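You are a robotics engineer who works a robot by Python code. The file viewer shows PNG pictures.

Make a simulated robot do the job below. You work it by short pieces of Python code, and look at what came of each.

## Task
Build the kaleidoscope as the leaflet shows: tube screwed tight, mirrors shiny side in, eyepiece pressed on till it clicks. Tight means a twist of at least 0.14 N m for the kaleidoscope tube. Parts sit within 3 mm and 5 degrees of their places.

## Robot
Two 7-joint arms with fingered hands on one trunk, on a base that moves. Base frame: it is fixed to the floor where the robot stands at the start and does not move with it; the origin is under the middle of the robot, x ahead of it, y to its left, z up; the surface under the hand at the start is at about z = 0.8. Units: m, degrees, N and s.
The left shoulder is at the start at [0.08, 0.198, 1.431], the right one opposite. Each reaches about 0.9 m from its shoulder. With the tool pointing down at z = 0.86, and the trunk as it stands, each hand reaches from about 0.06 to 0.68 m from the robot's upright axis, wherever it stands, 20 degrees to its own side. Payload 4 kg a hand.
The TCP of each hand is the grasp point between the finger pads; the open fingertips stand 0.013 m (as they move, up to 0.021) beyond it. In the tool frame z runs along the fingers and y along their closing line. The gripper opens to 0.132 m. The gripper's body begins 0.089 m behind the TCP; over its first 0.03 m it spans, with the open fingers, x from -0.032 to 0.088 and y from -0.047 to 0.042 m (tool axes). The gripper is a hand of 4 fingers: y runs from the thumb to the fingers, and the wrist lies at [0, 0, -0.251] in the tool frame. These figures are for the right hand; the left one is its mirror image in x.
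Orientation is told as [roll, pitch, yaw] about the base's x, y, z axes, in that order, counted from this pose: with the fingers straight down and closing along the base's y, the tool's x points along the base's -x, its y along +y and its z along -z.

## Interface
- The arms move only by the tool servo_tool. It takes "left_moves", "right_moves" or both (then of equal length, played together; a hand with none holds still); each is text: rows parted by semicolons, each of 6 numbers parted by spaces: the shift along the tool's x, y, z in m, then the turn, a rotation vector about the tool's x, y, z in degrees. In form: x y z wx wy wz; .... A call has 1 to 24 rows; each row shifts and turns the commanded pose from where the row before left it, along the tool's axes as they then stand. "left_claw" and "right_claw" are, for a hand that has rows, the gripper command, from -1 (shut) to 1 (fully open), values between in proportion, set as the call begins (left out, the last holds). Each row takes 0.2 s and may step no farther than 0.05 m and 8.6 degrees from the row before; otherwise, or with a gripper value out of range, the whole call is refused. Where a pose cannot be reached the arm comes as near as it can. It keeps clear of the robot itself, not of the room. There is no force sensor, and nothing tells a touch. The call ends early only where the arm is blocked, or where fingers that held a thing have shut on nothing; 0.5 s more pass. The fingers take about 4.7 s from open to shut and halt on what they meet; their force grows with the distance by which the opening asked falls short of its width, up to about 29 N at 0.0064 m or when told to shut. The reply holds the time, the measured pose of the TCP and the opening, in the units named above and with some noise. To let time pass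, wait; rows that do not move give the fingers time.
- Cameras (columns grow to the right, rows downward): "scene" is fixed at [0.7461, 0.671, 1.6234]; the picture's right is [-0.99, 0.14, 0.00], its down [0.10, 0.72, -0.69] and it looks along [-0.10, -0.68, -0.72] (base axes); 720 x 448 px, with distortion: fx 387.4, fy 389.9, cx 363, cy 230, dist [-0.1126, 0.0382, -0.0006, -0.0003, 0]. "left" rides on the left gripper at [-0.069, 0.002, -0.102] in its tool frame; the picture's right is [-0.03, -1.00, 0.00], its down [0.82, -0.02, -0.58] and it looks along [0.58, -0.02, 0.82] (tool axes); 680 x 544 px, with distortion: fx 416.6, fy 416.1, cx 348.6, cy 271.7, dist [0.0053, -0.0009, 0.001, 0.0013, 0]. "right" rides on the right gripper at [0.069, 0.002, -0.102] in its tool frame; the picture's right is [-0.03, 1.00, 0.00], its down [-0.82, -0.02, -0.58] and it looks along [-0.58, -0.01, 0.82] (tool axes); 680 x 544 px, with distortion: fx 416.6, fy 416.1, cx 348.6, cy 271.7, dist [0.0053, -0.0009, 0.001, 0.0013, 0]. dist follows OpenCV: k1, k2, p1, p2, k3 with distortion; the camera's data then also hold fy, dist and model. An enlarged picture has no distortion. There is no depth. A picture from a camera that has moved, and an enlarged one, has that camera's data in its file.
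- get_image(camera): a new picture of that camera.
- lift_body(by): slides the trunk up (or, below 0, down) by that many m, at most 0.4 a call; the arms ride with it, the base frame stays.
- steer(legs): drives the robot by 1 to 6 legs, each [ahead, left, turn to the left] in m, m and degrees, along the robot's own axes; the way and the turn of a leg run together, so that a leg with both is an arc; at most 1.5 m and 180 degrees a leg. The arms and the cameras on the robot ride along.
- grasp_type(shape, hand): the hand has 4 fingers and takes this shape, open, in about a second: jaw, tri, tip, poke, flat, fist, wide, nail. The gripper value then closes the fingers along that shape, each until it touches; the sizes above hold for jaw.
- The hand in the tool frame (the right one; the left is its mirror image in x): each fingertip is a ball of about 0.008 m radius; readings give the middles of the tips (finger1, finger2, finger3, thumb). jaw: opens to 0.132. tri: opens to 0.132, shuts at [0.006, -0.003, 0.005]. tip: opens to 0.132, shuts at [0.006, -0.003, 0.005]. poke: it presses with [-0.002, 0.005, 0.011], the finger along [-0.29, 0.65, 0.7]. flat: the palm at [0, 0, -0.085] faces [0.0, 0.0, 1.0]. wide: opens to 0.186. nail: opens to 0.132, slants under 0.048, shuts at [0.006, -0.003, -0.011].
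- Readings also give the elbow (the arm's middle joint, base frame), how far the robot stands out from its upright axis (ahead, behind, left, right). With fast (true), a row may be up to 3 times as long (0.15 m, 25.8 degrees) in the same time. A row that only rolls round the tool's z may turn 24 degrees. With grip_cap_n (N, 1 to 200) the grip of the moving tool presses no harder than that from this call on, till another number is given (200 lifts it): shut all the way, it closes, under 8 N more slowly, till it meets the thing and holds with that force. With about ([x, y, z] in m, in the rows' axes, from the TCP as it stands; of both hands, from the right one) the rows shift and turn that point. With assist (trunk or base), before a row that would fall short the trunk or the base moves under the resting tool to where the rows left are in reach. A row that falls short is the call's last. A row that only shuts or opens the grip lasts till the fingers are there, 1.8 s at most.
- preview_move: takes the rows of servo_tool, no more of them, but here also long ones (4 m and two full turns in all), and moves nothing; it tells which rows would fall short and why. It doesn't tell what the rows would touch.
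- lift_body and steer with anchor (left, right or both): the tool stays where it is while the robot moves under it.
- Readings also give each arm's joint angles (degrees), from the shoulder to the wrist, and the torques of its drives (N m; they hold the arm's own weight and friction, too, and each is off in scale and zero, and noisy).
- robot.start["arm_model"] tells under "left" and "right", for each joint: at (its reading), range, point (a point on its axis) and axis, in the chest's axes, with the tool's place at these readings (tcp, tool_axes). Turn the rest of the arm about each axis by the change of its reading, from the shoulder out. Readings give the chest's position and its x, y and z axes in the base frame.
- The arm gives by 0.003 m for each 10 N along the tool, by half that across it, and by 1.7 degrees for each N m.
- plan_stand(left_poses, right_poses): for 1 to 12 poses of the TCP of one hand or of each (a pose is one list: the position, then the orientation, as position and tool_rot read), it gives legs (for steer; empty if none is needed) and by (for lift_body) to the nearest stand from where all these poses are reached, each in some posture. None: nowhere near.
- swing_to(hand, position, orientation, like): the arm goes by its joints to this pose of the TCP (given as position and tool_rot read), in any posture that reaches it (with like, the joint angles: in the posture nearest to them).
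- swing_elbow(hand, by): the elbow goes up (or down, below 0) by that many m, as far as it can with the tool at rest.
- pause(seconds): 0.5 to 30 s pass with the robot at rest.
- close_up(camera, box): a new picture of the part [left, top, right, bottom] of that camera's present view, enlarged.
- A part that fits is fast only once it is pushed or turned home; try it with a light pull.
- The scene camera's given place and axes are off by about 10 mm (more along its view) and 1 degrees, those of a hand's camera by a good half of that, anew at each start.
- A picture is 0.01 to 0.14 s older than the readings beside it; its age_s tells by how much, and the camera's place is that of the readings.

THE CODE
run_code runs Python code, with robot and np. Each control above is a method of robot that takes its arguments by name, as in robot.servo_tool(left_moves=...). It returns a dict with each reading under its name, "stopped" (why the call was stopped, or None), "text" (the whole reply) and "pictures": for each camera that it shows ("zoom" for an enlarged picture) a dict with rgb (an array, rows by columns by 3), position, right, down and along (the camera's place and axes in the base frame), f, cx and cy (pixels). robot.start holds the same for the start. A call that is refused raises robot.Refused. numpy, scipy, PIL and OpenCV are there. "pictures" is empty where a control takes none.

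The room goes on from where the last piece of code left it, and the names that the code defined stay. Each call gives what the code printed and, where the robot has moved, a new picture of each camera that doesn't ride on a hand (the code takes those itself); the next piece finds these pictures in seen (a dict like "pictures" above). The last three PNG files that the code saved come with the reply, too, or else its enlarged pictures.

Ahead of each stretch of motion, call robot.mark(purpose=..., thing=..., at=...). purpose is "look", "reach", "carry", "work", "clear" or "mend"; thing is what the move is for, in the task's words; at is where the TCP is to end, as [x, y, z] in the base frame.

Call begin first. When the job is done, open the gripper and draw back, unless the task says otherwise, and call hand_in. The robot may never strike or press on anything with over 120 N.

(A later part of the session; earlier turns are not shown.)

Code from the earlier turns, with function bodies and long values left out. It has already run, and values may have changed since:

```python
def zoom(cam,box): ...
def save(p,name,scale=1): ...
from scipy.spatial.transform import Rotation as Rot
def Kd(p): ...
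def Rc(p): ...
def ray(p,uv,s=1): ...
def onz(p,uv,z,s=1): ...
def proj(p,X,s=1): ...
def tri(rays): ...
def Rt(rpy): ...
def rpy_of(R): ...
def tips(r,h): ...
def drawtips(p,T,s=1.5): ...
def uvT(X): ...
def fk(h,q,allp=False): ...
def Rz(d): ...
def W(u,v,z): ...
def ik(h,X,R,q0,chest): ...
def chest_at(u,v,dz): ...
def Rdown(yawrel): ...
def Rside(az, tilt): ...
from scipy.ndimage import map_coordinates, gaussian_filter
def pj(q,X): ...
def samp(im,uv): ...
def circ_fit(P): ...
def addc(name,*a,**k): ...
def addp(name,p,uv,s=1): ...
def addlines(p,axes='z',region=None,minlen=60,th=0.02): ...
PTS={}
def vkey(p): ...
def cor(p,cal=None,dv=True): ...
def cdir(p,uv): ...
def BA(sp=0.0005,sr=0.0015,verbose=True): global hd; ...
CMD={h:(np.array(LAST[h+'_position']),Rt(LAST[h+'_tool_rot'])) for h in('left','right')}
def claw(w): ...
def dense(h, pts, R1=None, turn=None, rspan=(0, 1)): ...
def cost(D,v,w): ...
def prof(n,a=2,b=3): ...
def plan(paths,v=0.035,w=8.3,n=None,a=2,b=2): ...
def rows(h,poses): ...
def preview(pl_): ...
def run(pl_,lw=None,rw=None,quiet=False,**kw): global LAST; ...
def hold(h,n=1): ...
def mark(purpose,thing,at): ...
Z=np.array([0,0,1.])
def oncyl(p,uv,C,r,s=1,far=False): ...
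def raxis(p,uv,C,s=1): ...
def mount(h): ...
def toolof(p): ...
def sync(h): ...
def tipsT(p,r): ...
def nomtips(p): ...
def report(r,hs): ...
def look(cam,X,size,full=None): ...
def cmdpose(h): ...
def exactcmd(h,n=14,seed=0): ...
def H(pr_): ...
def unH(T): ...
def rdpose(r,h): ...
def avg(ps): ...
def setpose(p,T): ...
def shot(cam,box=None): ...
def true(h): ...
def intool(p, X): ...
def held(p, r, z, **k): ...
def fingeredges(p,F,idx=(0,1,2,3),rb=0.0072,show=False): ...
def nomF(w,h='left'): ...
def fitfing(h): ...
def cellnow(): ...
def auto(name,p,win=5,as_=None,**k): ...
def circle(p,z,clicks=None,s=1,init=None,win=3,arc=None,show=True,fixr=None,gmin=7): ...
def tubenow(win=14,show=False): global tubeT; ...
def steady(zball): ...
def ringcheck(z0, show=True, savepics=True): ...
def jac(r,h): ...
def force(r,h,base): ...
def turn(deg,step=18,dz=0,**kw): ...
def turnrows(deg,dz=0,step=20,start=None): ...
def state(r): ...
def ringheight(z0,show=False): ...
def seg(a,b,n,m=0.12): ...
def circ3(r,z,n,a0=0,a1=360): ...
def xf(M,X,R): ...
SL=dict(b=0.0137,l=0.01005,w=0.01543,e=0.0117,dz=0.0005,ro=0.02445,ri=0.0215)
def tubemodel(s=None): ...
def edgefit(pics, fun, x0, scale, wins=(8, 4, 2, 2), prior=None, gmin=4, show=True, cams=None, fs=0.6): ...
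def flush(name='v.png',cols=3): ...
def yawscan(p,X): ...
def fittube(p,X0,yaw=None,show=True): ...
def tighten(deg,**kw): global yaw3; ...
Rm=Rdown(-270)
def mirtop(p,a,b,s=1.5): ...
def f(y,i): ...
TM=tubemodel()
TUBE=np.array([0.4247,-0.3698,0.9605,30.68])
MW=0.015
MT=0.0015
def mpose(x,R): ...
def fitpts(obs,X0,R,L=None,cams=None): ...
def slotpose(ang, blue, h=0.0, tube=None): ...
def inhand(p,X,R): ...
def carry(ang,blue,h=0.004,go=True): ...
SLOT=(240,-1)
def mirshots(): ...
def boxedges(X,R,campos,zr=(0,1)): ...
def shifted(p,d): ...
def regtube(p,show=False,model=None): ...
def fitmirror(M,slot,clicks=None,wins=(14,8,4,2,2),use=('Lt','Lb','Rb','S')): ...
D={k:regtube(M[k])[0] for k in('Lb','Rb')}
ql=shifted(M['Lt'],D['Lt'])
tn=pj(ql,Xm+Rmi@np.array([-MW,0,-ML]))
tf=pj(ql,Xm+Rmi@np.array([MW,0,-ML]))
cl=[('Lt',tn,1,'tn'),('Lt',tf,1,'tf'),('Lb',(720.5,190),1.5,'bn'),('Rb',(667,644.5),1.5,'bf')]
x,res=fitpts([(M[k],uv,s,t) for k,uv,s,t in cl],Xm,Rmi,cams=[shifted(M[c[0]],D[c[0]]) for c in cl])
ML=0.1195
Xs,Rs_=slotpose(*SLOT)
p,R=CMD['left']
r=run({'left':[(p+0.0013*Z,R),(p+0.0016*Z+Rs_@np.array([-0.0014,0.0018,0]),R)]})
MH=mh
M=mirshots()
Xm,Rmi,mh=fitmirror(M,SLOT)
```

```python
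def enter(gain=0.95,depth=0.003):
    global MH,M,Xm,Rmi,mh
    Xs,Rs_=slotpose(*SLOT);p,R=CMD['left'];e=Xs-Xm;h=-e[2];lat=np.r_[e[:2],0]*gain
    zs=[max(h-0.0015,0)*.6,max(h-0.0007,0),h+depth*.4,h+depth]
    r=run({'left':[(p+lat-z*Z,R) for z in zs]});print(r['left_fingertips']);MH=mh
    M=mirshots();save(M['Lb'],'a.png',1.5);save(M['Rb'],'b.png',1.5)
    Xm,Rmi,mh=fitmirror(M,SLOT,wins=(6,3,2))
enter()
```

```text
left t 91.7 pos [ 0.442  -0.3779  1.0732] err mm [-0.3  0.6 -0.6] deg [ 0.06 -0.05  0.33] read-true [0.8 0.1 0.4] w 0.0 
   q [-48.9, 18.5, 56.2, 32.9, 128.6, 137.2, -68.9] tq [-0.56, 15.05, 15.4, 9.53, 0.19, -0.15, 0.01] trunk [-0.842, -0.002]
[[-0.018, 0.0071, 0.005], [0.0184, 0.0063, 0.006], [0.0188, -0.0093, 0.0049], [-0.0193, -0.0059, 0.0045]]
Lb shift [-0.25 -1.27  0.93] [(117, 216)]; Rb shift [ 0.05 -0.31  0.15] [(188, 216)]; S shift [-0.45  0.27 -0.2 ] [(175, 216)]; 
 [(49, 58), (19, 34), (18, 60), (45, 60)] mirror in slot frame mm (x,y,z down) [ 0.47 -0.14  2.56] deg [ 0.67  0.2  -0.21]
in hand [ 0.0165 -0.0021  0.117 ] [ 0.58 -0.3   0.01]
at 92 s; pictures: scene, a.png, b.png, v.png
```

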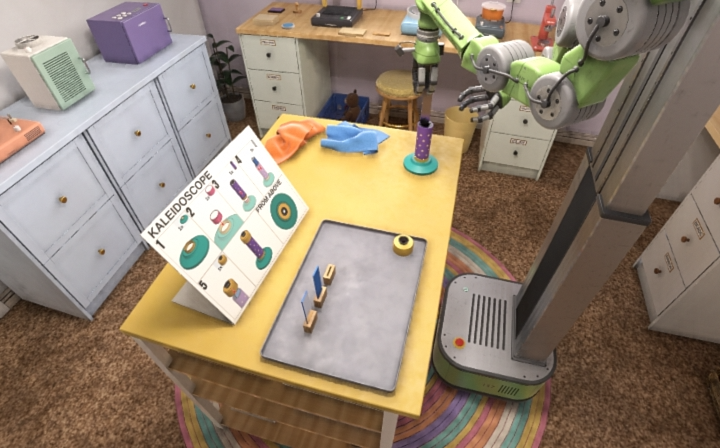

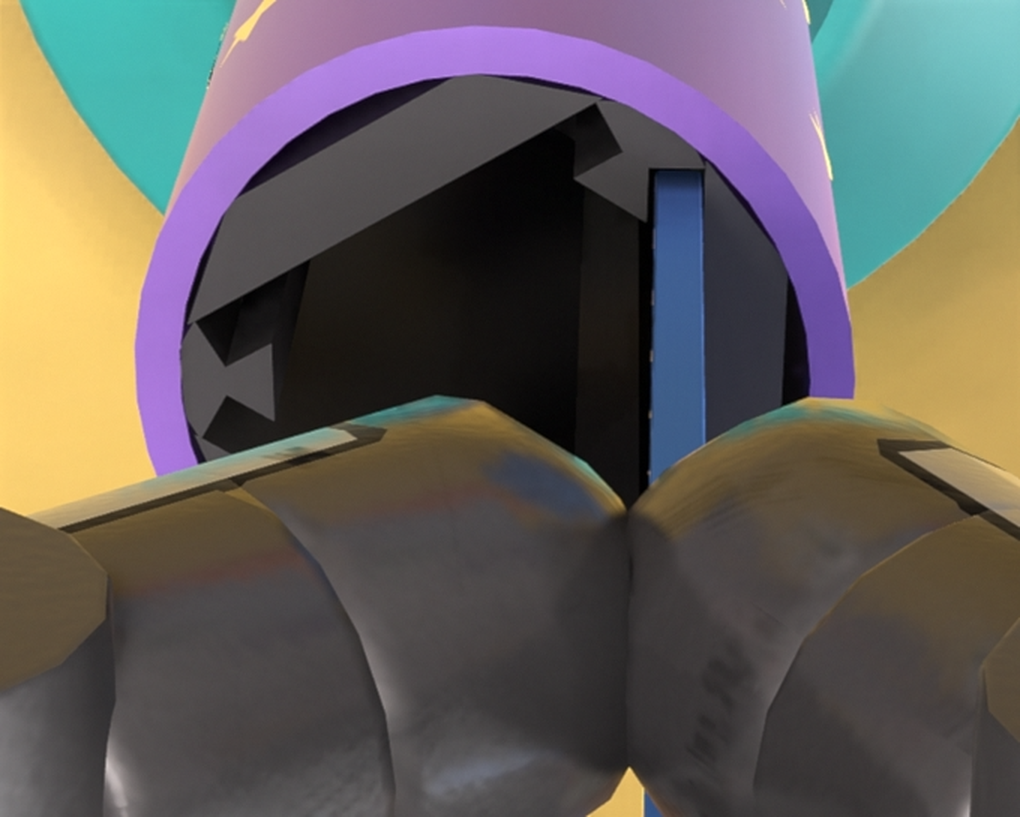

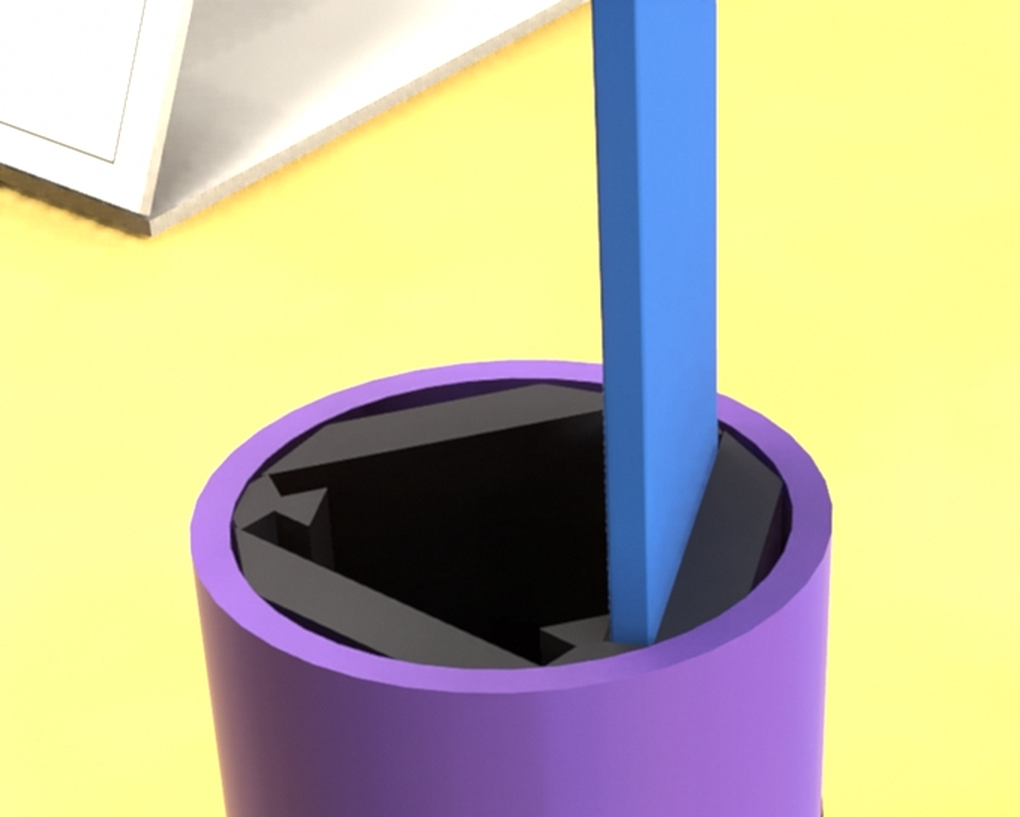

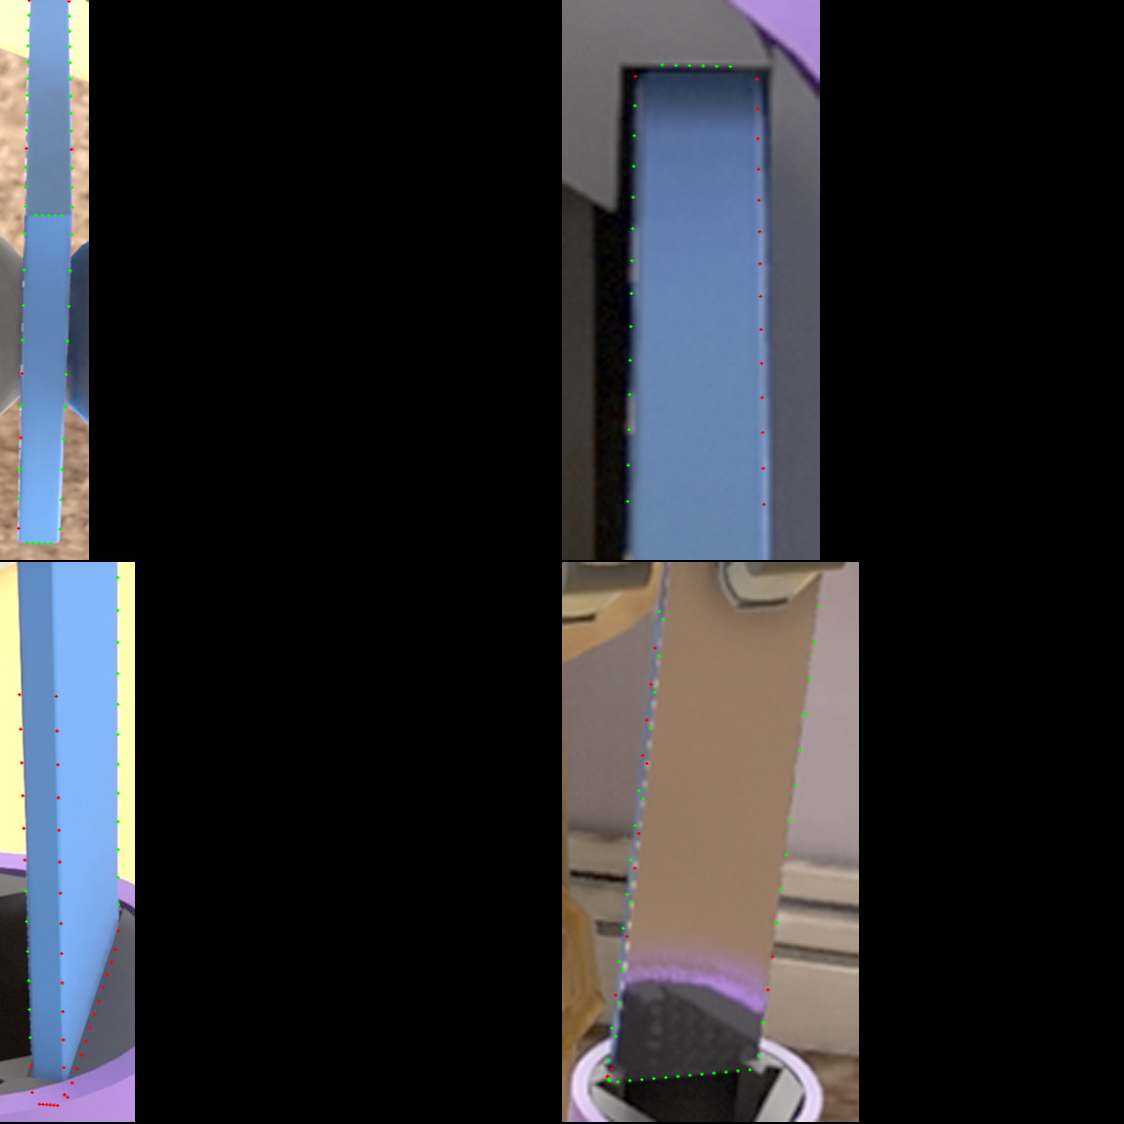

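```python
def slide(ball=0.0095):
    # down until the pinching balls' middles are `ball` above the rim
    T1=H(slotpose(*SLOT,h=-0.022))@np.linalg.inv(H((Xm,Rmi)))@H(CMD['left']);p1,R1_=unH(T1)
    depth=mh[2,3]-0.005-ball-SL['dz'];p2=p1-(depth-0.022)*Z;p0=CMD['left'][0]
    f=np.linalg.norm(p1-p0)/np.linalg.norm(p2-p0)
    r=run(plan({'left':dense('left',[p1+0.008*Z,p1-0.008*Z,p2],R1_,rspan=(0,f))},v=0.016,a=3,b=3));print(r['left_fingertips']);return r
def topheight(slot,h0,p=None,show=True):
    p=p or look('right',TUBE[:3]+0.008*Z,0.06);d,st=regtube(p);q=shifted(p,d);X,R=slotpose(*slot,h=h0+SL['dz']-ML)
    im=gaussian_filter(np.sqrt(p['rgb'].astype(float))*16,(1.2,1.2,0));E=boxedges(X,R,q['position'],(.93,1));E=E[abs(E[:,5])<.5];sc=[];hs=np.arange(-0.012,0.008,1e-4)
    for h in hs:
        Mx=xf(E,X+h*Z,R);u=pj(q,Mx[:,:3]);T=pj(q,Mx[:,:3]+1e-5*Mx[:,3:])-u;n=np.c_[T[:,1],-T[:,0]];n/=np.linalg.norm(n,axis=1)[:,None]
        sc.append(np.minimum(np.linalg.norm(samp(im,u+n*2.5)-samp(im,u-n*2.5),axis=1),40).mean())
    X=X+hs[np.argmax(sc)]*Z;E=boxedges(X,R,q['position'],(.93,1))
    x,st=edgefit([p],lambda x,i:xf(E,X+R@x,R),np.zeros(3),[1e-3]*3,wins=(5,3,2),cams=[q],show=show,prior=lambda y:y[:2]*3e3)
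    X=X+R@x;print(slot,'top above rim mm',round((X[2]+ML-TUBE[2])*1e3,2),'side',(x[:2]*1e3).round(2),st);return p
r=slide()
p=topheight(SLOT,0.017);flush();save(p,'b.png',1.5);save(shot('left'),'l.png',1.3)
```

```text
left t 93.9 pos [ 0.4414 -0.3794  0.9744] err mm [-1.1  0.4 -0. ] deg [0.04 0.07 0.17] read-true [0.7 0.8 0.7] w 0.0 
   q [-49.1, 20.7, 39.4, 36.4, 139.4, 119.8, -58.1] tq [0.24, 14.87, 15.62, 9.22, 0.11, -0.13, 0.0] trunk [-0.842, -0.002]
[[-0.018, 0.0071, 0.005], [0.0184, 0.0063, 0.006], [0.0188, -0.0093, 0.0049], [-0.0193, -0.0059, 0.0045]]
(240, -1) top above rim mm 17.39 side [0.04 0.59] [(45, 72)]
at 94 s; pictures: scene, v.png, b.png, l.png
```

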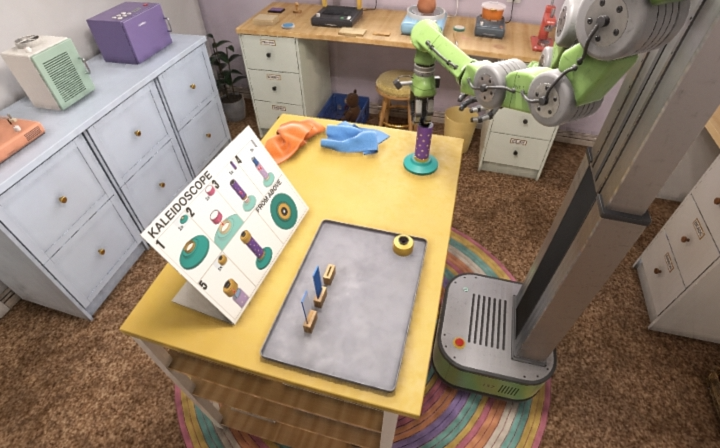

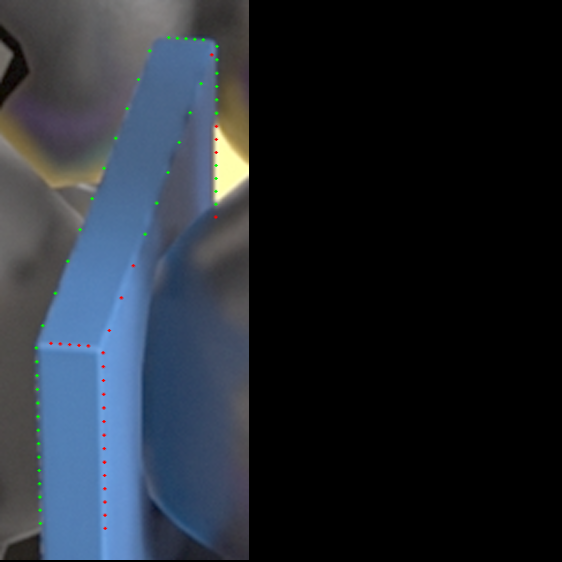

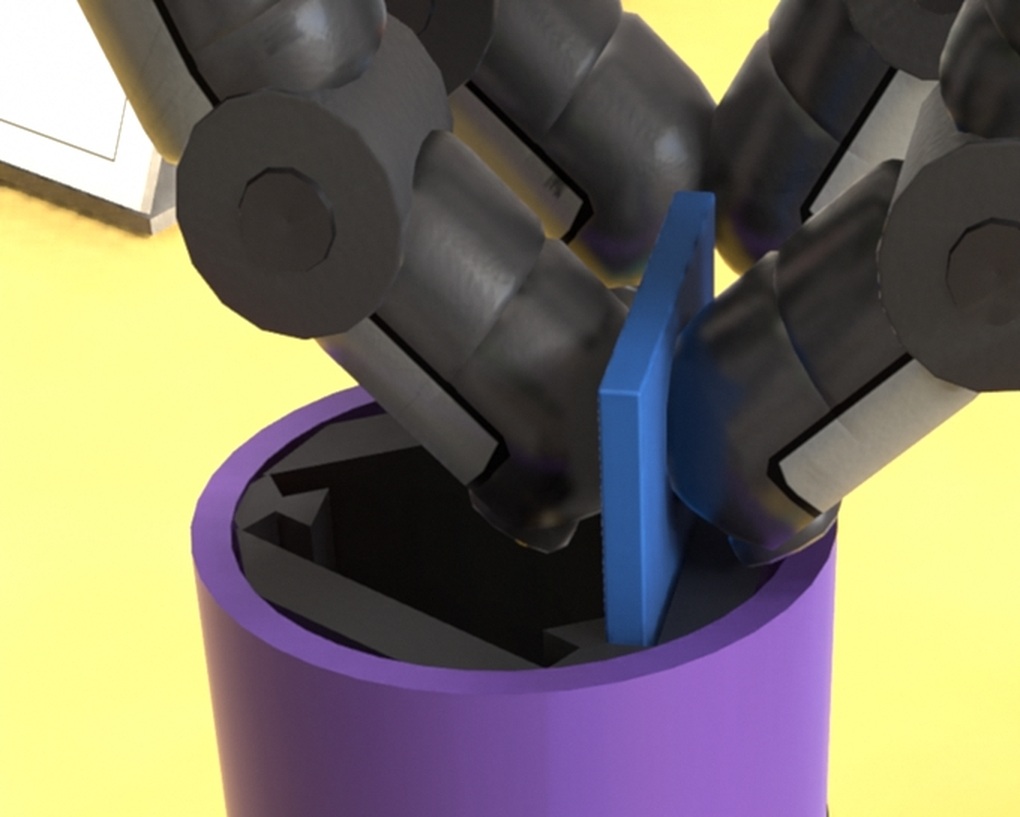

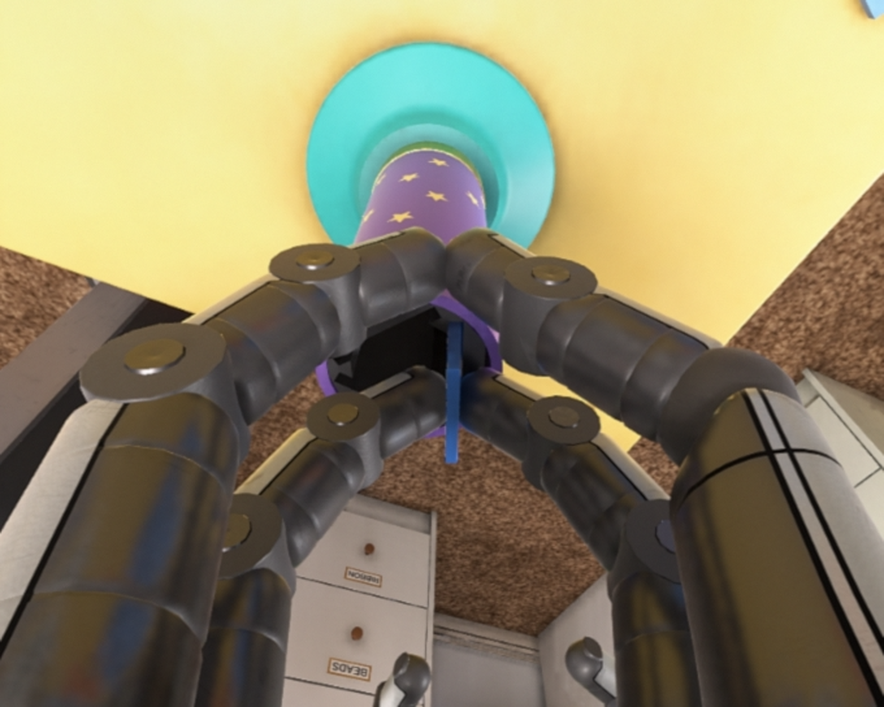

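```python
mark('clear','first mirror',CMD['left'][0])
r=run(hold('left',1),lw=0.013);print(r['left_fingertips'])
p=topheight(SLOT,0.014);flush();save(p,'b.png',1.5)
```

```text
left t 94.8 pos [ 0.4415 -0.3791  0.9744] err mm [-0.9  0.6  0. ] deg [-0.02  0.06  0.17] read-true [0.7 0.7 0.8] w 0.0138 
   q [-49.1, 20.6, 39.5, 36.5, 139.4, 119.8, -58.1] tq [0.39, 15.51, 14.98, 8.8, 0.12, -0.08, -0.05] trunk [-0.842, -0.002]
[[-0.018, 0.013, 0.005], [0.0183, 0.0143, 0.005], [0.0177, -0.015, 0.0048], [-0.0191, -0.0147, 0.0054]]
(240, -1) top above rim mm 12.66 side [-0.07 -0.15] [(43, 72)]
at 95 s; pictures: scene, v.png, b.png
```

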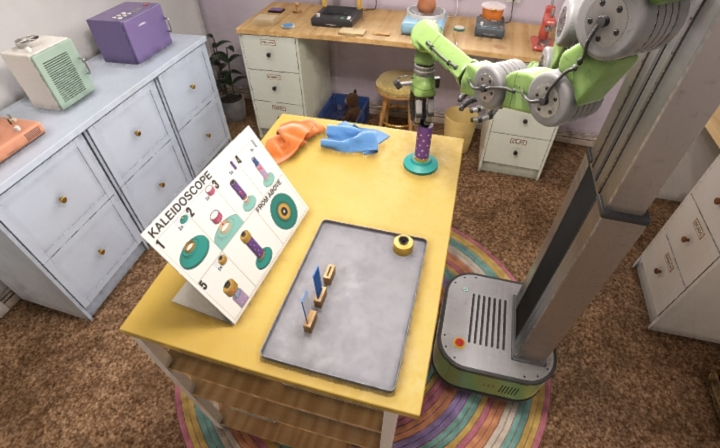

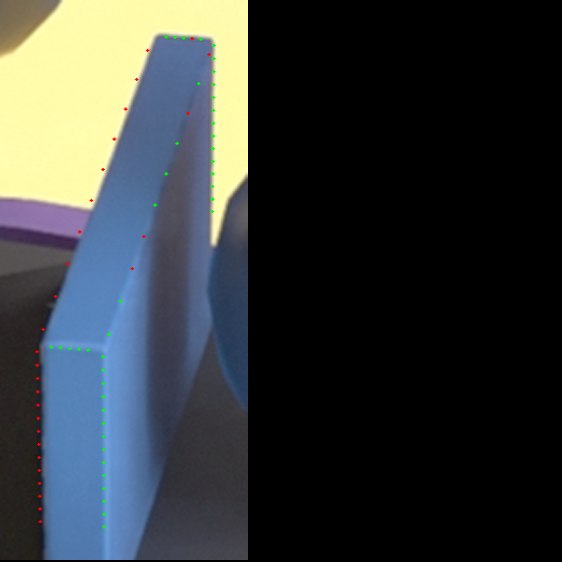

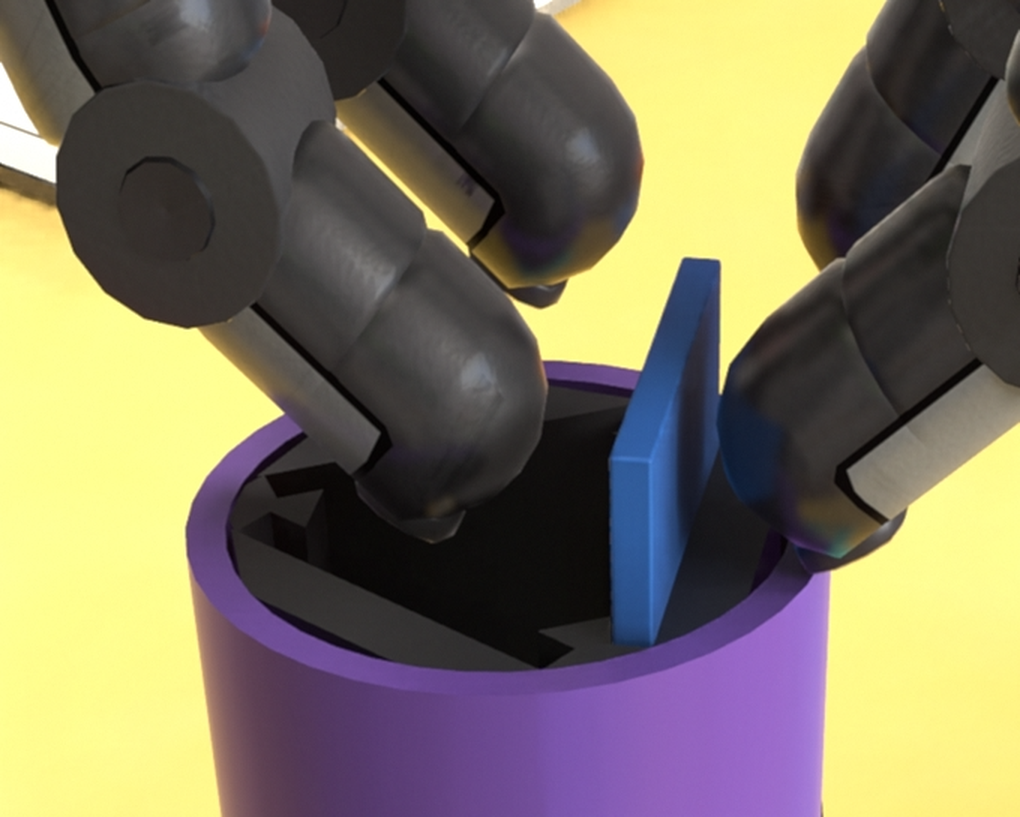

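```python
def fetch(m,name):
    global MC
    MC=(PTS[m+'n']+PTS[m+'f'])/2;G=MC-W(0.0002,0,0)-0.007*Z-Rm@np.array([0.018,0,0.005]);p0=CMD['left'][0]
    P=plan({'left':dense('left',[p0+0.02*Z,np.r_[p0[:2],1.02],np.r_[((p0+G)/2)[:2],1.01],np.r_[G[:2],0.985],np.r_[G[:2],0.955],G],Rm,rspan=(0.07,0.85))},v=0.042,a=3,b=6)
    print([(p-p0).round(4) for p,R in P['left'][:3]],[(p-G).round(4) for p,R in P['left'][-5:]])
    t=robot.preview_move(left_moves=rows('left',P['left']))['text'];print(len(P['left']),t[:22]);assert 'every row' in t
    mark('reach',name,G);r=run(P);print(r['left_fingertips'])
    f=shot('left');p=look('left',MC-0.01*Z,0.05,f);save(p,'a.png',1.5);save(f,'l.png');return p
Lm=fetch('B','second mirror')
```

```text
[array([ 0.    , -0.    ,  0.0104]), array([0.    , 0.    , 0.0311]), array([0.0155, 0.0226, 0.0403])] [array([-0.0048, -0.0069,  0.0547]), array([0.    , 0.    , 0.0356]), array([0.    , 0.    , 0.0178]), array([-0.    , -0.    ,  0.0059]), array([0., 0., 0.])]
22 every row is in reach

left t 100.2 pos [0.8036 0.1462 0.9206] err mm [-0.5  0.1 -1.4] deg [-0.23 -0.14  0.04] read-true [0.5 0.5 1. ] w 0.0146 
   q [25.4, 21.3, 31.7, 37.1, 145.0, 109.4, -60.3] tq [-0.04, 14.89, 14.76, 9.08, 0.09, -0.06, -0.02] trunk [-0.842, -0.002]
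[[-0.018, 0.013, 0.005], [0.0183, 0.0143, 0.005], [0.0177, -0.015, 0.0048], [-0.0191, -0.0147, 0.0054]]
at 100 s; pictures: scene, a.png, l.png
```

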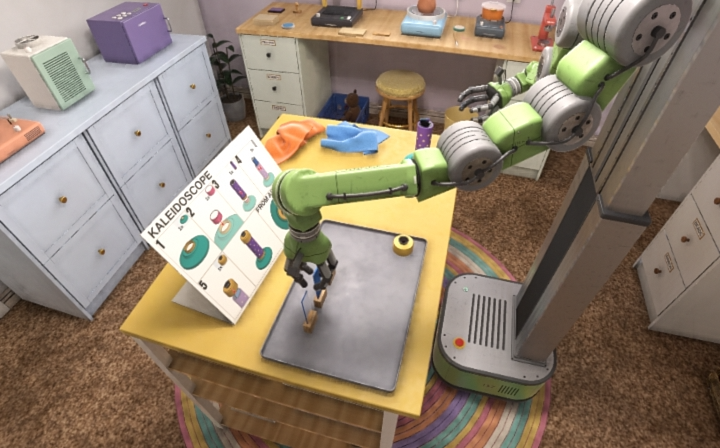

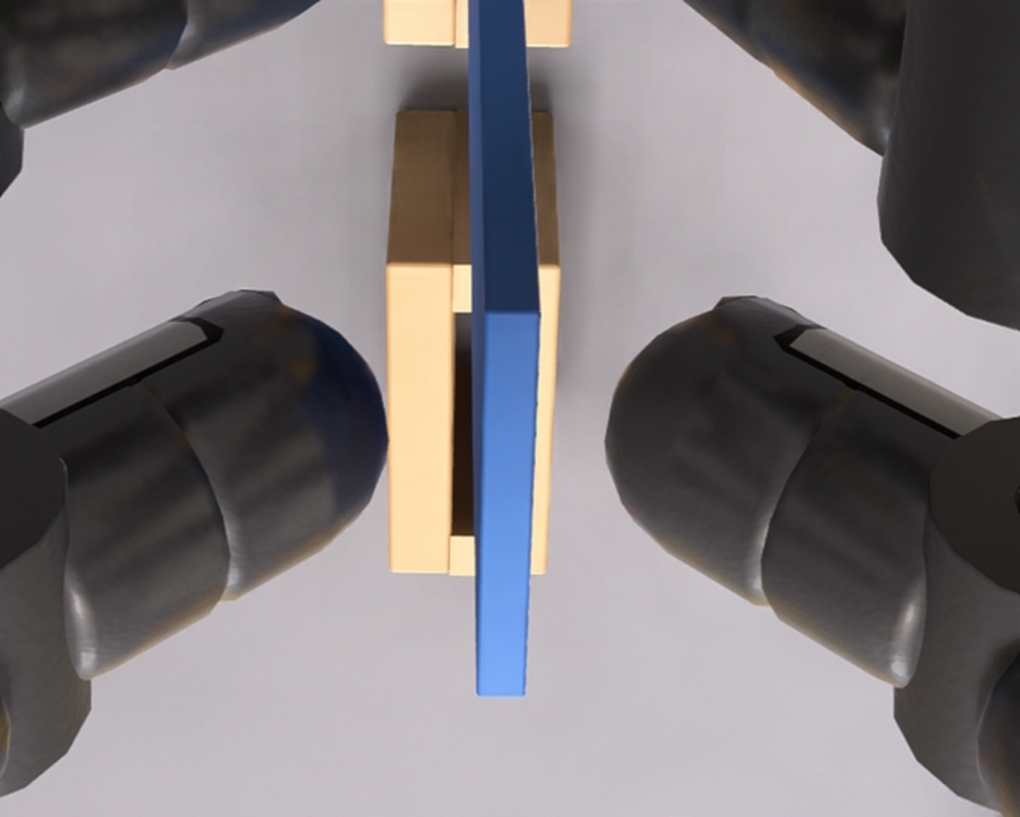

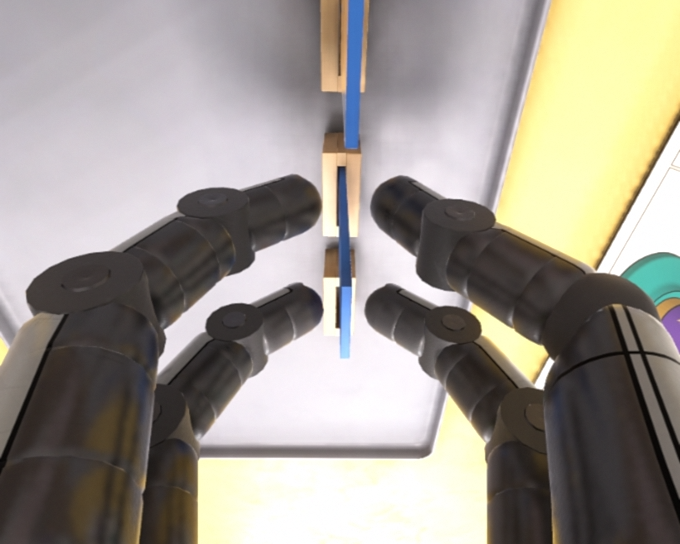

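```python
mirtop(Lm,(513,311),(501,695))
def pickcarry(slot,name,y0):
    global MH,SLOT,M
    SLOT=slot;MH=H((np.array([0.0164,y0,0.117]),Rot.from_rotvec(np.radians([0.2,-0.4,0])).as_matrix()))
    r=run(hold('left',1),lw=0,grip_cap_n=8,quiet=True);F=r['left_fingertips'];print(F);assert F[1][1]-F[2][1]<0.0185
    Xh,Rh=unH(H(slotpose(*slot,0.004))@np.linalg.inv(MH));keep=CMD['left'];p0,R=keep
    up=[(p0+z*Z,R) for z in(0.005,0.016,0.032,0.050)];CMD['left']=up[-1];p1=up[-1][0]
    P=plan({'left':dense('left',[p1+0.012*Z,np.r_[(0.75*p1+0.25*Xh)[:2],Xh[2]-0.02],np.r_[(0.25*p1+0.75*Xh)[:2],Xh[2]+0.018],Xh+0.016*Z,Xh],Rh,rspan=(0.03,0.9))},v=0.043,a=2,b=4)
    CMD['left']=keep;P={'left':up+P['left']}
    t=robot.preview_move(left_moves=rows('left',P['left'][:24]))['text'];print(len(P['left']),t[:22],rpy_of(Rh));assert 'every row' in t
    mark('carry',name,Xh-0.1*Z);r=run(P);print(r['left_fingertips'])
    M=mirshots();save(M['Lb'],'a.png',1.5);save(M['Rb'],'b.png',1.5);save(M['Lt'],'c.png',1.2)
pickcarry((120,1),'second mirror',-0.0006)
```

```text
top centre in tool: by height [ 0.0175 -0.0002 -0.0031] by width [ 0.0187 -0.0003 -0.0018] 1.013601346076489
[[-0.0183, 0.0067, 0.0047], [0.0185, 0.0073, 0.0046], [0.0175, -0.0084, 0.005], [-0.0196, -0.0053, 0.0053]]
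23 every row is in reach
 [ 0.2     0.4    60.6807]
left t 107.1 pos [ 0.4231 -0.3497  1.0809] err mm [ 0.5 -0.8 -0. ] deg [-0.1  -0.19  0.18] read-true [0.7 0.7 0.6] w 0.0 
   q [-50.1, 8.4, 64.2, 38.6, 123.2, 144.1, -13.1] tq [0.81, 13.17, 15.8, 9.31, 0.15, -0.15, -0.1] trunk [-0.842, -0.002]
[[-0.0178, 0.0069, 0.0044], [0.0185, 0.0073, 0.0046], [0.0175, -0.0084, 0.005], [-0.0196, -0.0053, 0.0053]]
at 107 s; pictures: scene, a.png, b.png, c.png
```

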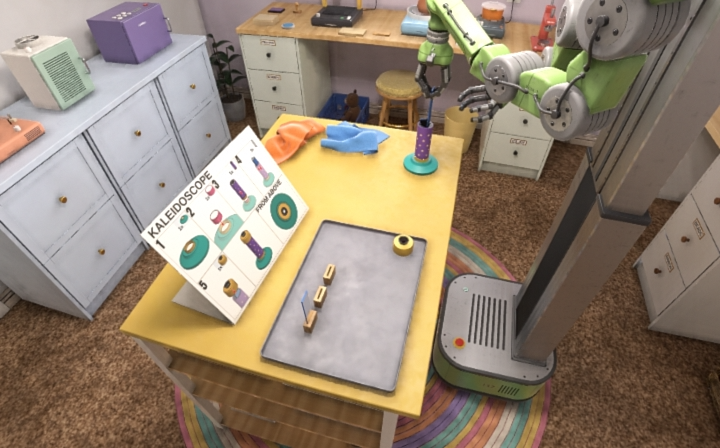

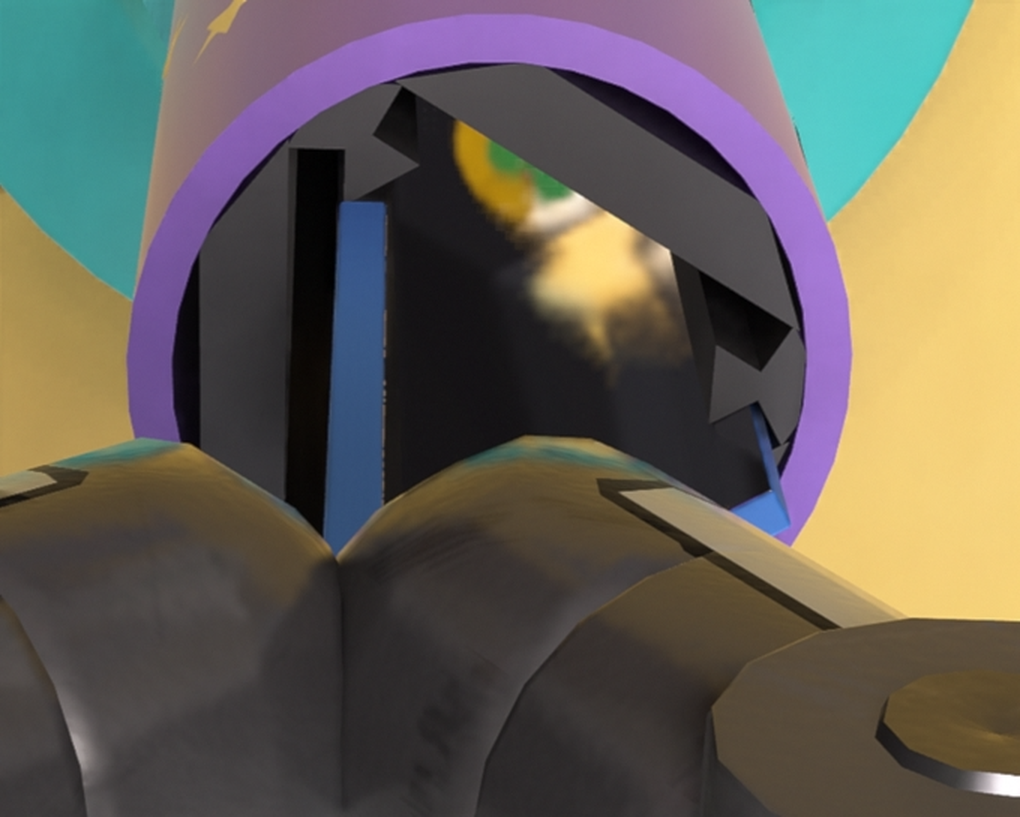

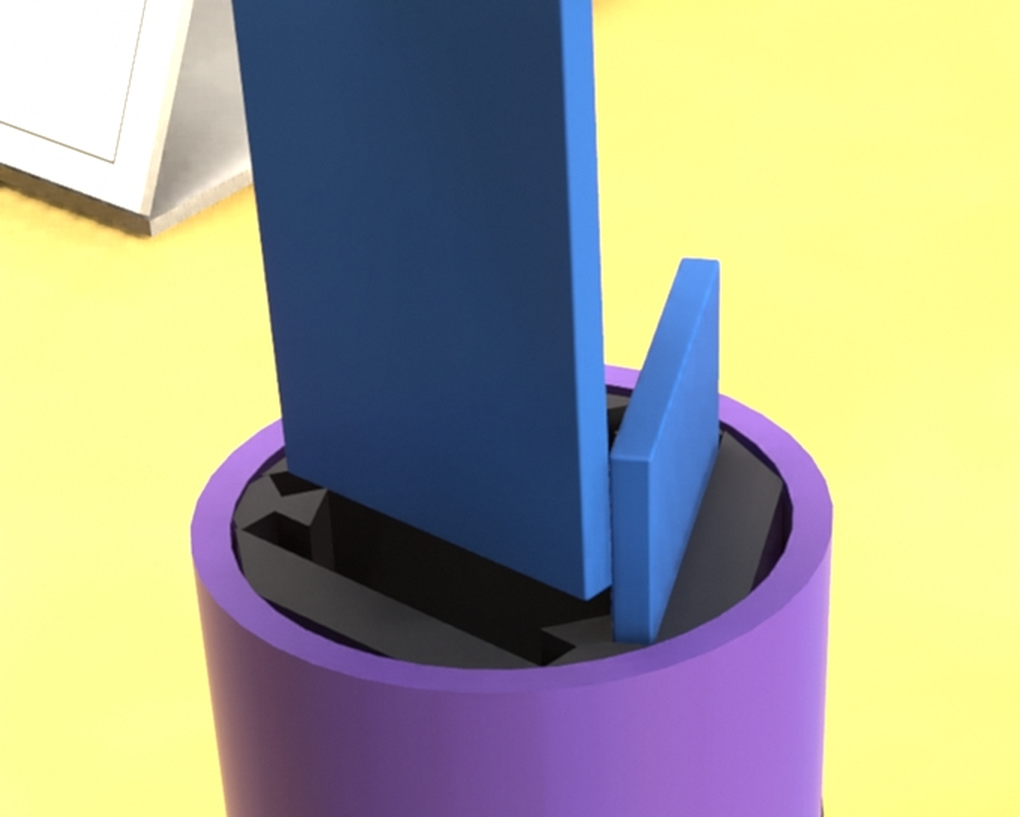

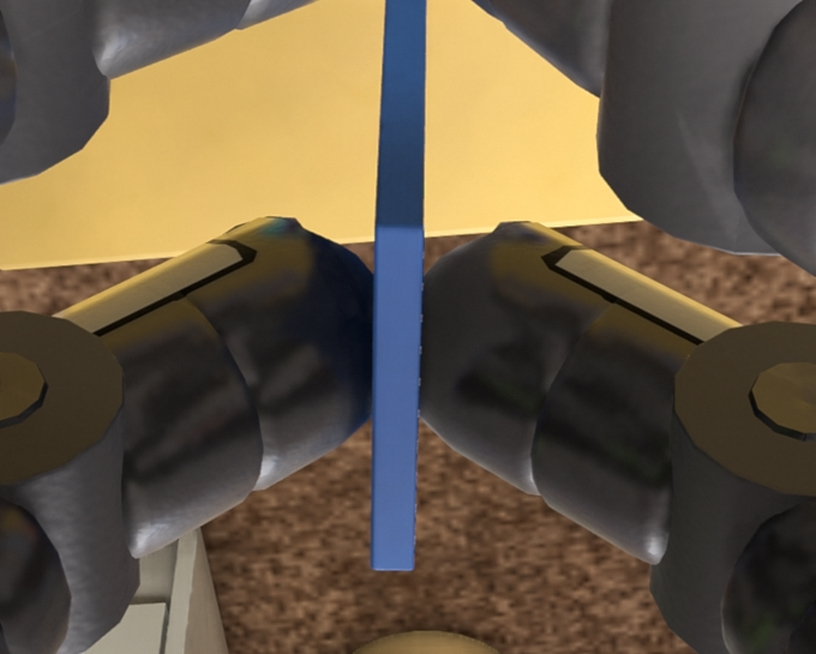

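```python
cl=[('Lt',(399.5,227),1.2,'tn'),('Lt',(393,571),1.2,'tf'),('Lb',(362,202),1.5,'bn'),('Rb',(598,592),1.5,'bf')]
Xm,Rmi,mh=fitmirror(M,SLOT,clicks=cl,wins=(5,3,2))
```

```text
Lb shift [ 0.79 -1.61 -0.42] [(128, 216)]; Rb shift [ 0.01 -0.32  0.09] [(150, 216)]; S shift [-0.47  0.27 -0.18] [(167, 216)]; 
 [(53, 58), (24, 34), (38, 60), (54, 60)] mirror in slot frame mm (x,y,z down) [ 1.63 -2.97 -3.92] deg [0.88 0.15 0.01]
in hand [ 0.0167 -0.0012  0.1167] [ 0.94 -0.25  0.13]
at 107 s; pictures: v.png
```

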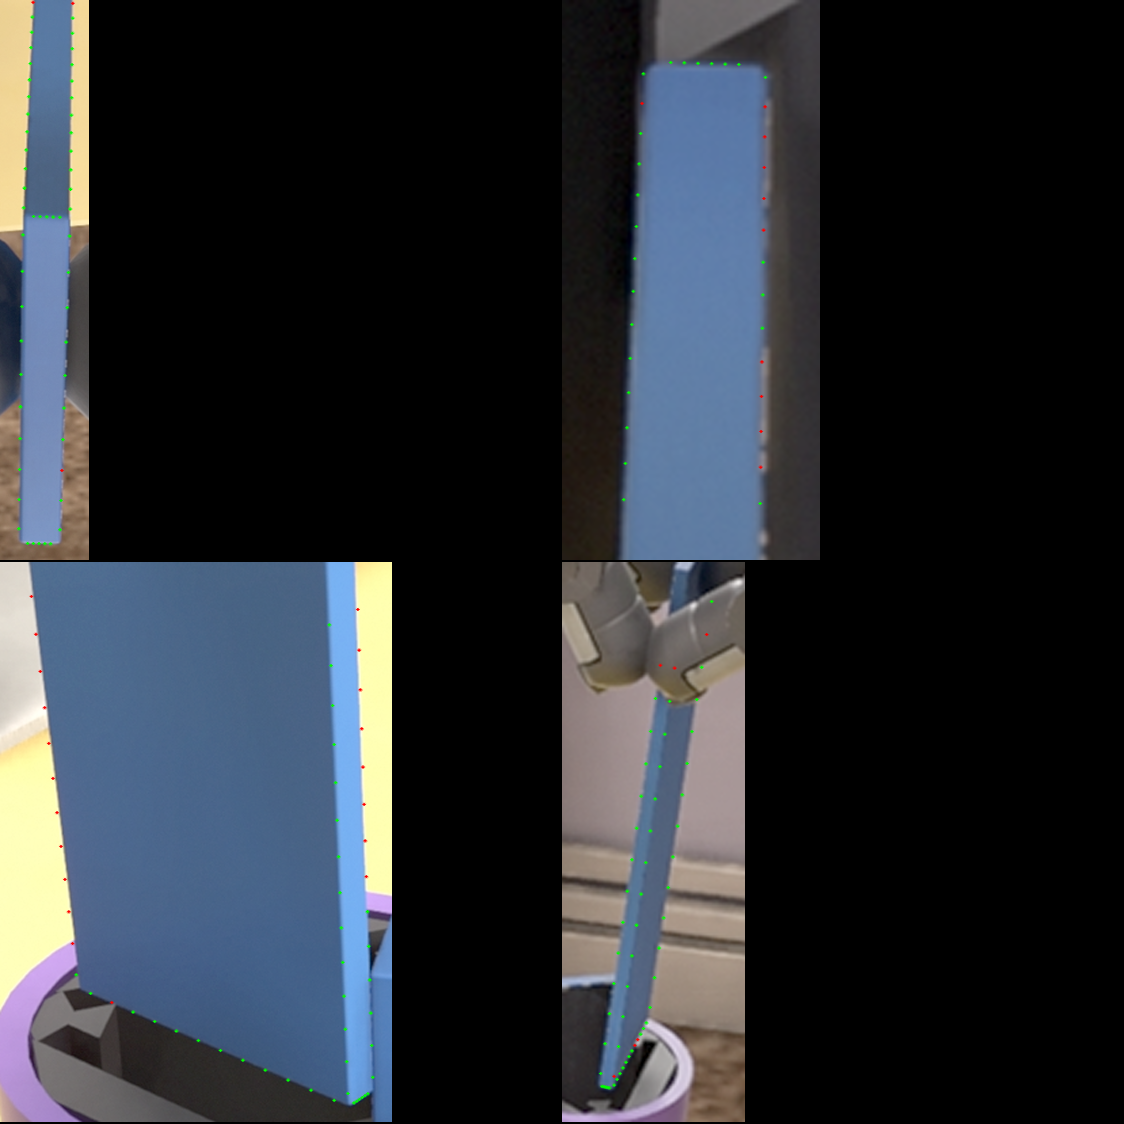

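```python
def align(h=0.0013,n=2,rot=False):
    global MH,M,Xm,Rmi,mh
    Xs,Rs_=slotpose(*SLOT,h);p,R=CMD['left'];e=Xs-Xm
    if rot:
        p2,R2=unH(H((Xs,Rs_))@np.linalg.inv(H((Xm,Rmi)))@H((p,R)));e=p2-p;R=R2
    r=run({'left':[(p+np.r_[e[:2],e[2]*f],R) for f in np.linspace(0,1,n+1)[1:]**1.3]});MH=mh
    M=mirshots();save(M['Lb'],'a.png',1.5);save(M['Rb'],'b.png',1.5)
    Xm,Rmi,mh=fitmirror(M,SLOT,wins=(8,4,2,2))
align()
```

```text
left t 108.2 pos [ 0.4212 -0.3464  1.0786] err mm [ 0.4 -0.4  0.3] deg [-0.11 -0.24  0.21] read-true [-0.   0.5  0.7] w 0.0 
   q [-50.2, 6.9, 65.1, 39.3, 122.9, 144.4, -13.2] tq [0.7, 13.96, 15.3, 8.52, 0.16, -0.15, -0.01] trunk [-0.842, -0.002]
Lb shift [-0.29 -0.46  0.69] [(121, 216)]; Rb shift [-0.19 -0.05  0.23] [(129, 216)]; S shift [-0.42  0.26 -0.2 ] [(157, 216)]; 
 [(53, 58), (32, 34), (38, 60), (54, 60)] mirror in slot frame mm (x,y,z down) [-0.82  1.45 -2.62] deg [ 0.98  0.08 -0.02]
in hand [ 0.0166 -0.0014  0.1166] [ 1.   -0.3   0.11]
at 108 s; pictures: scene, a.png, b.png, v.png
```

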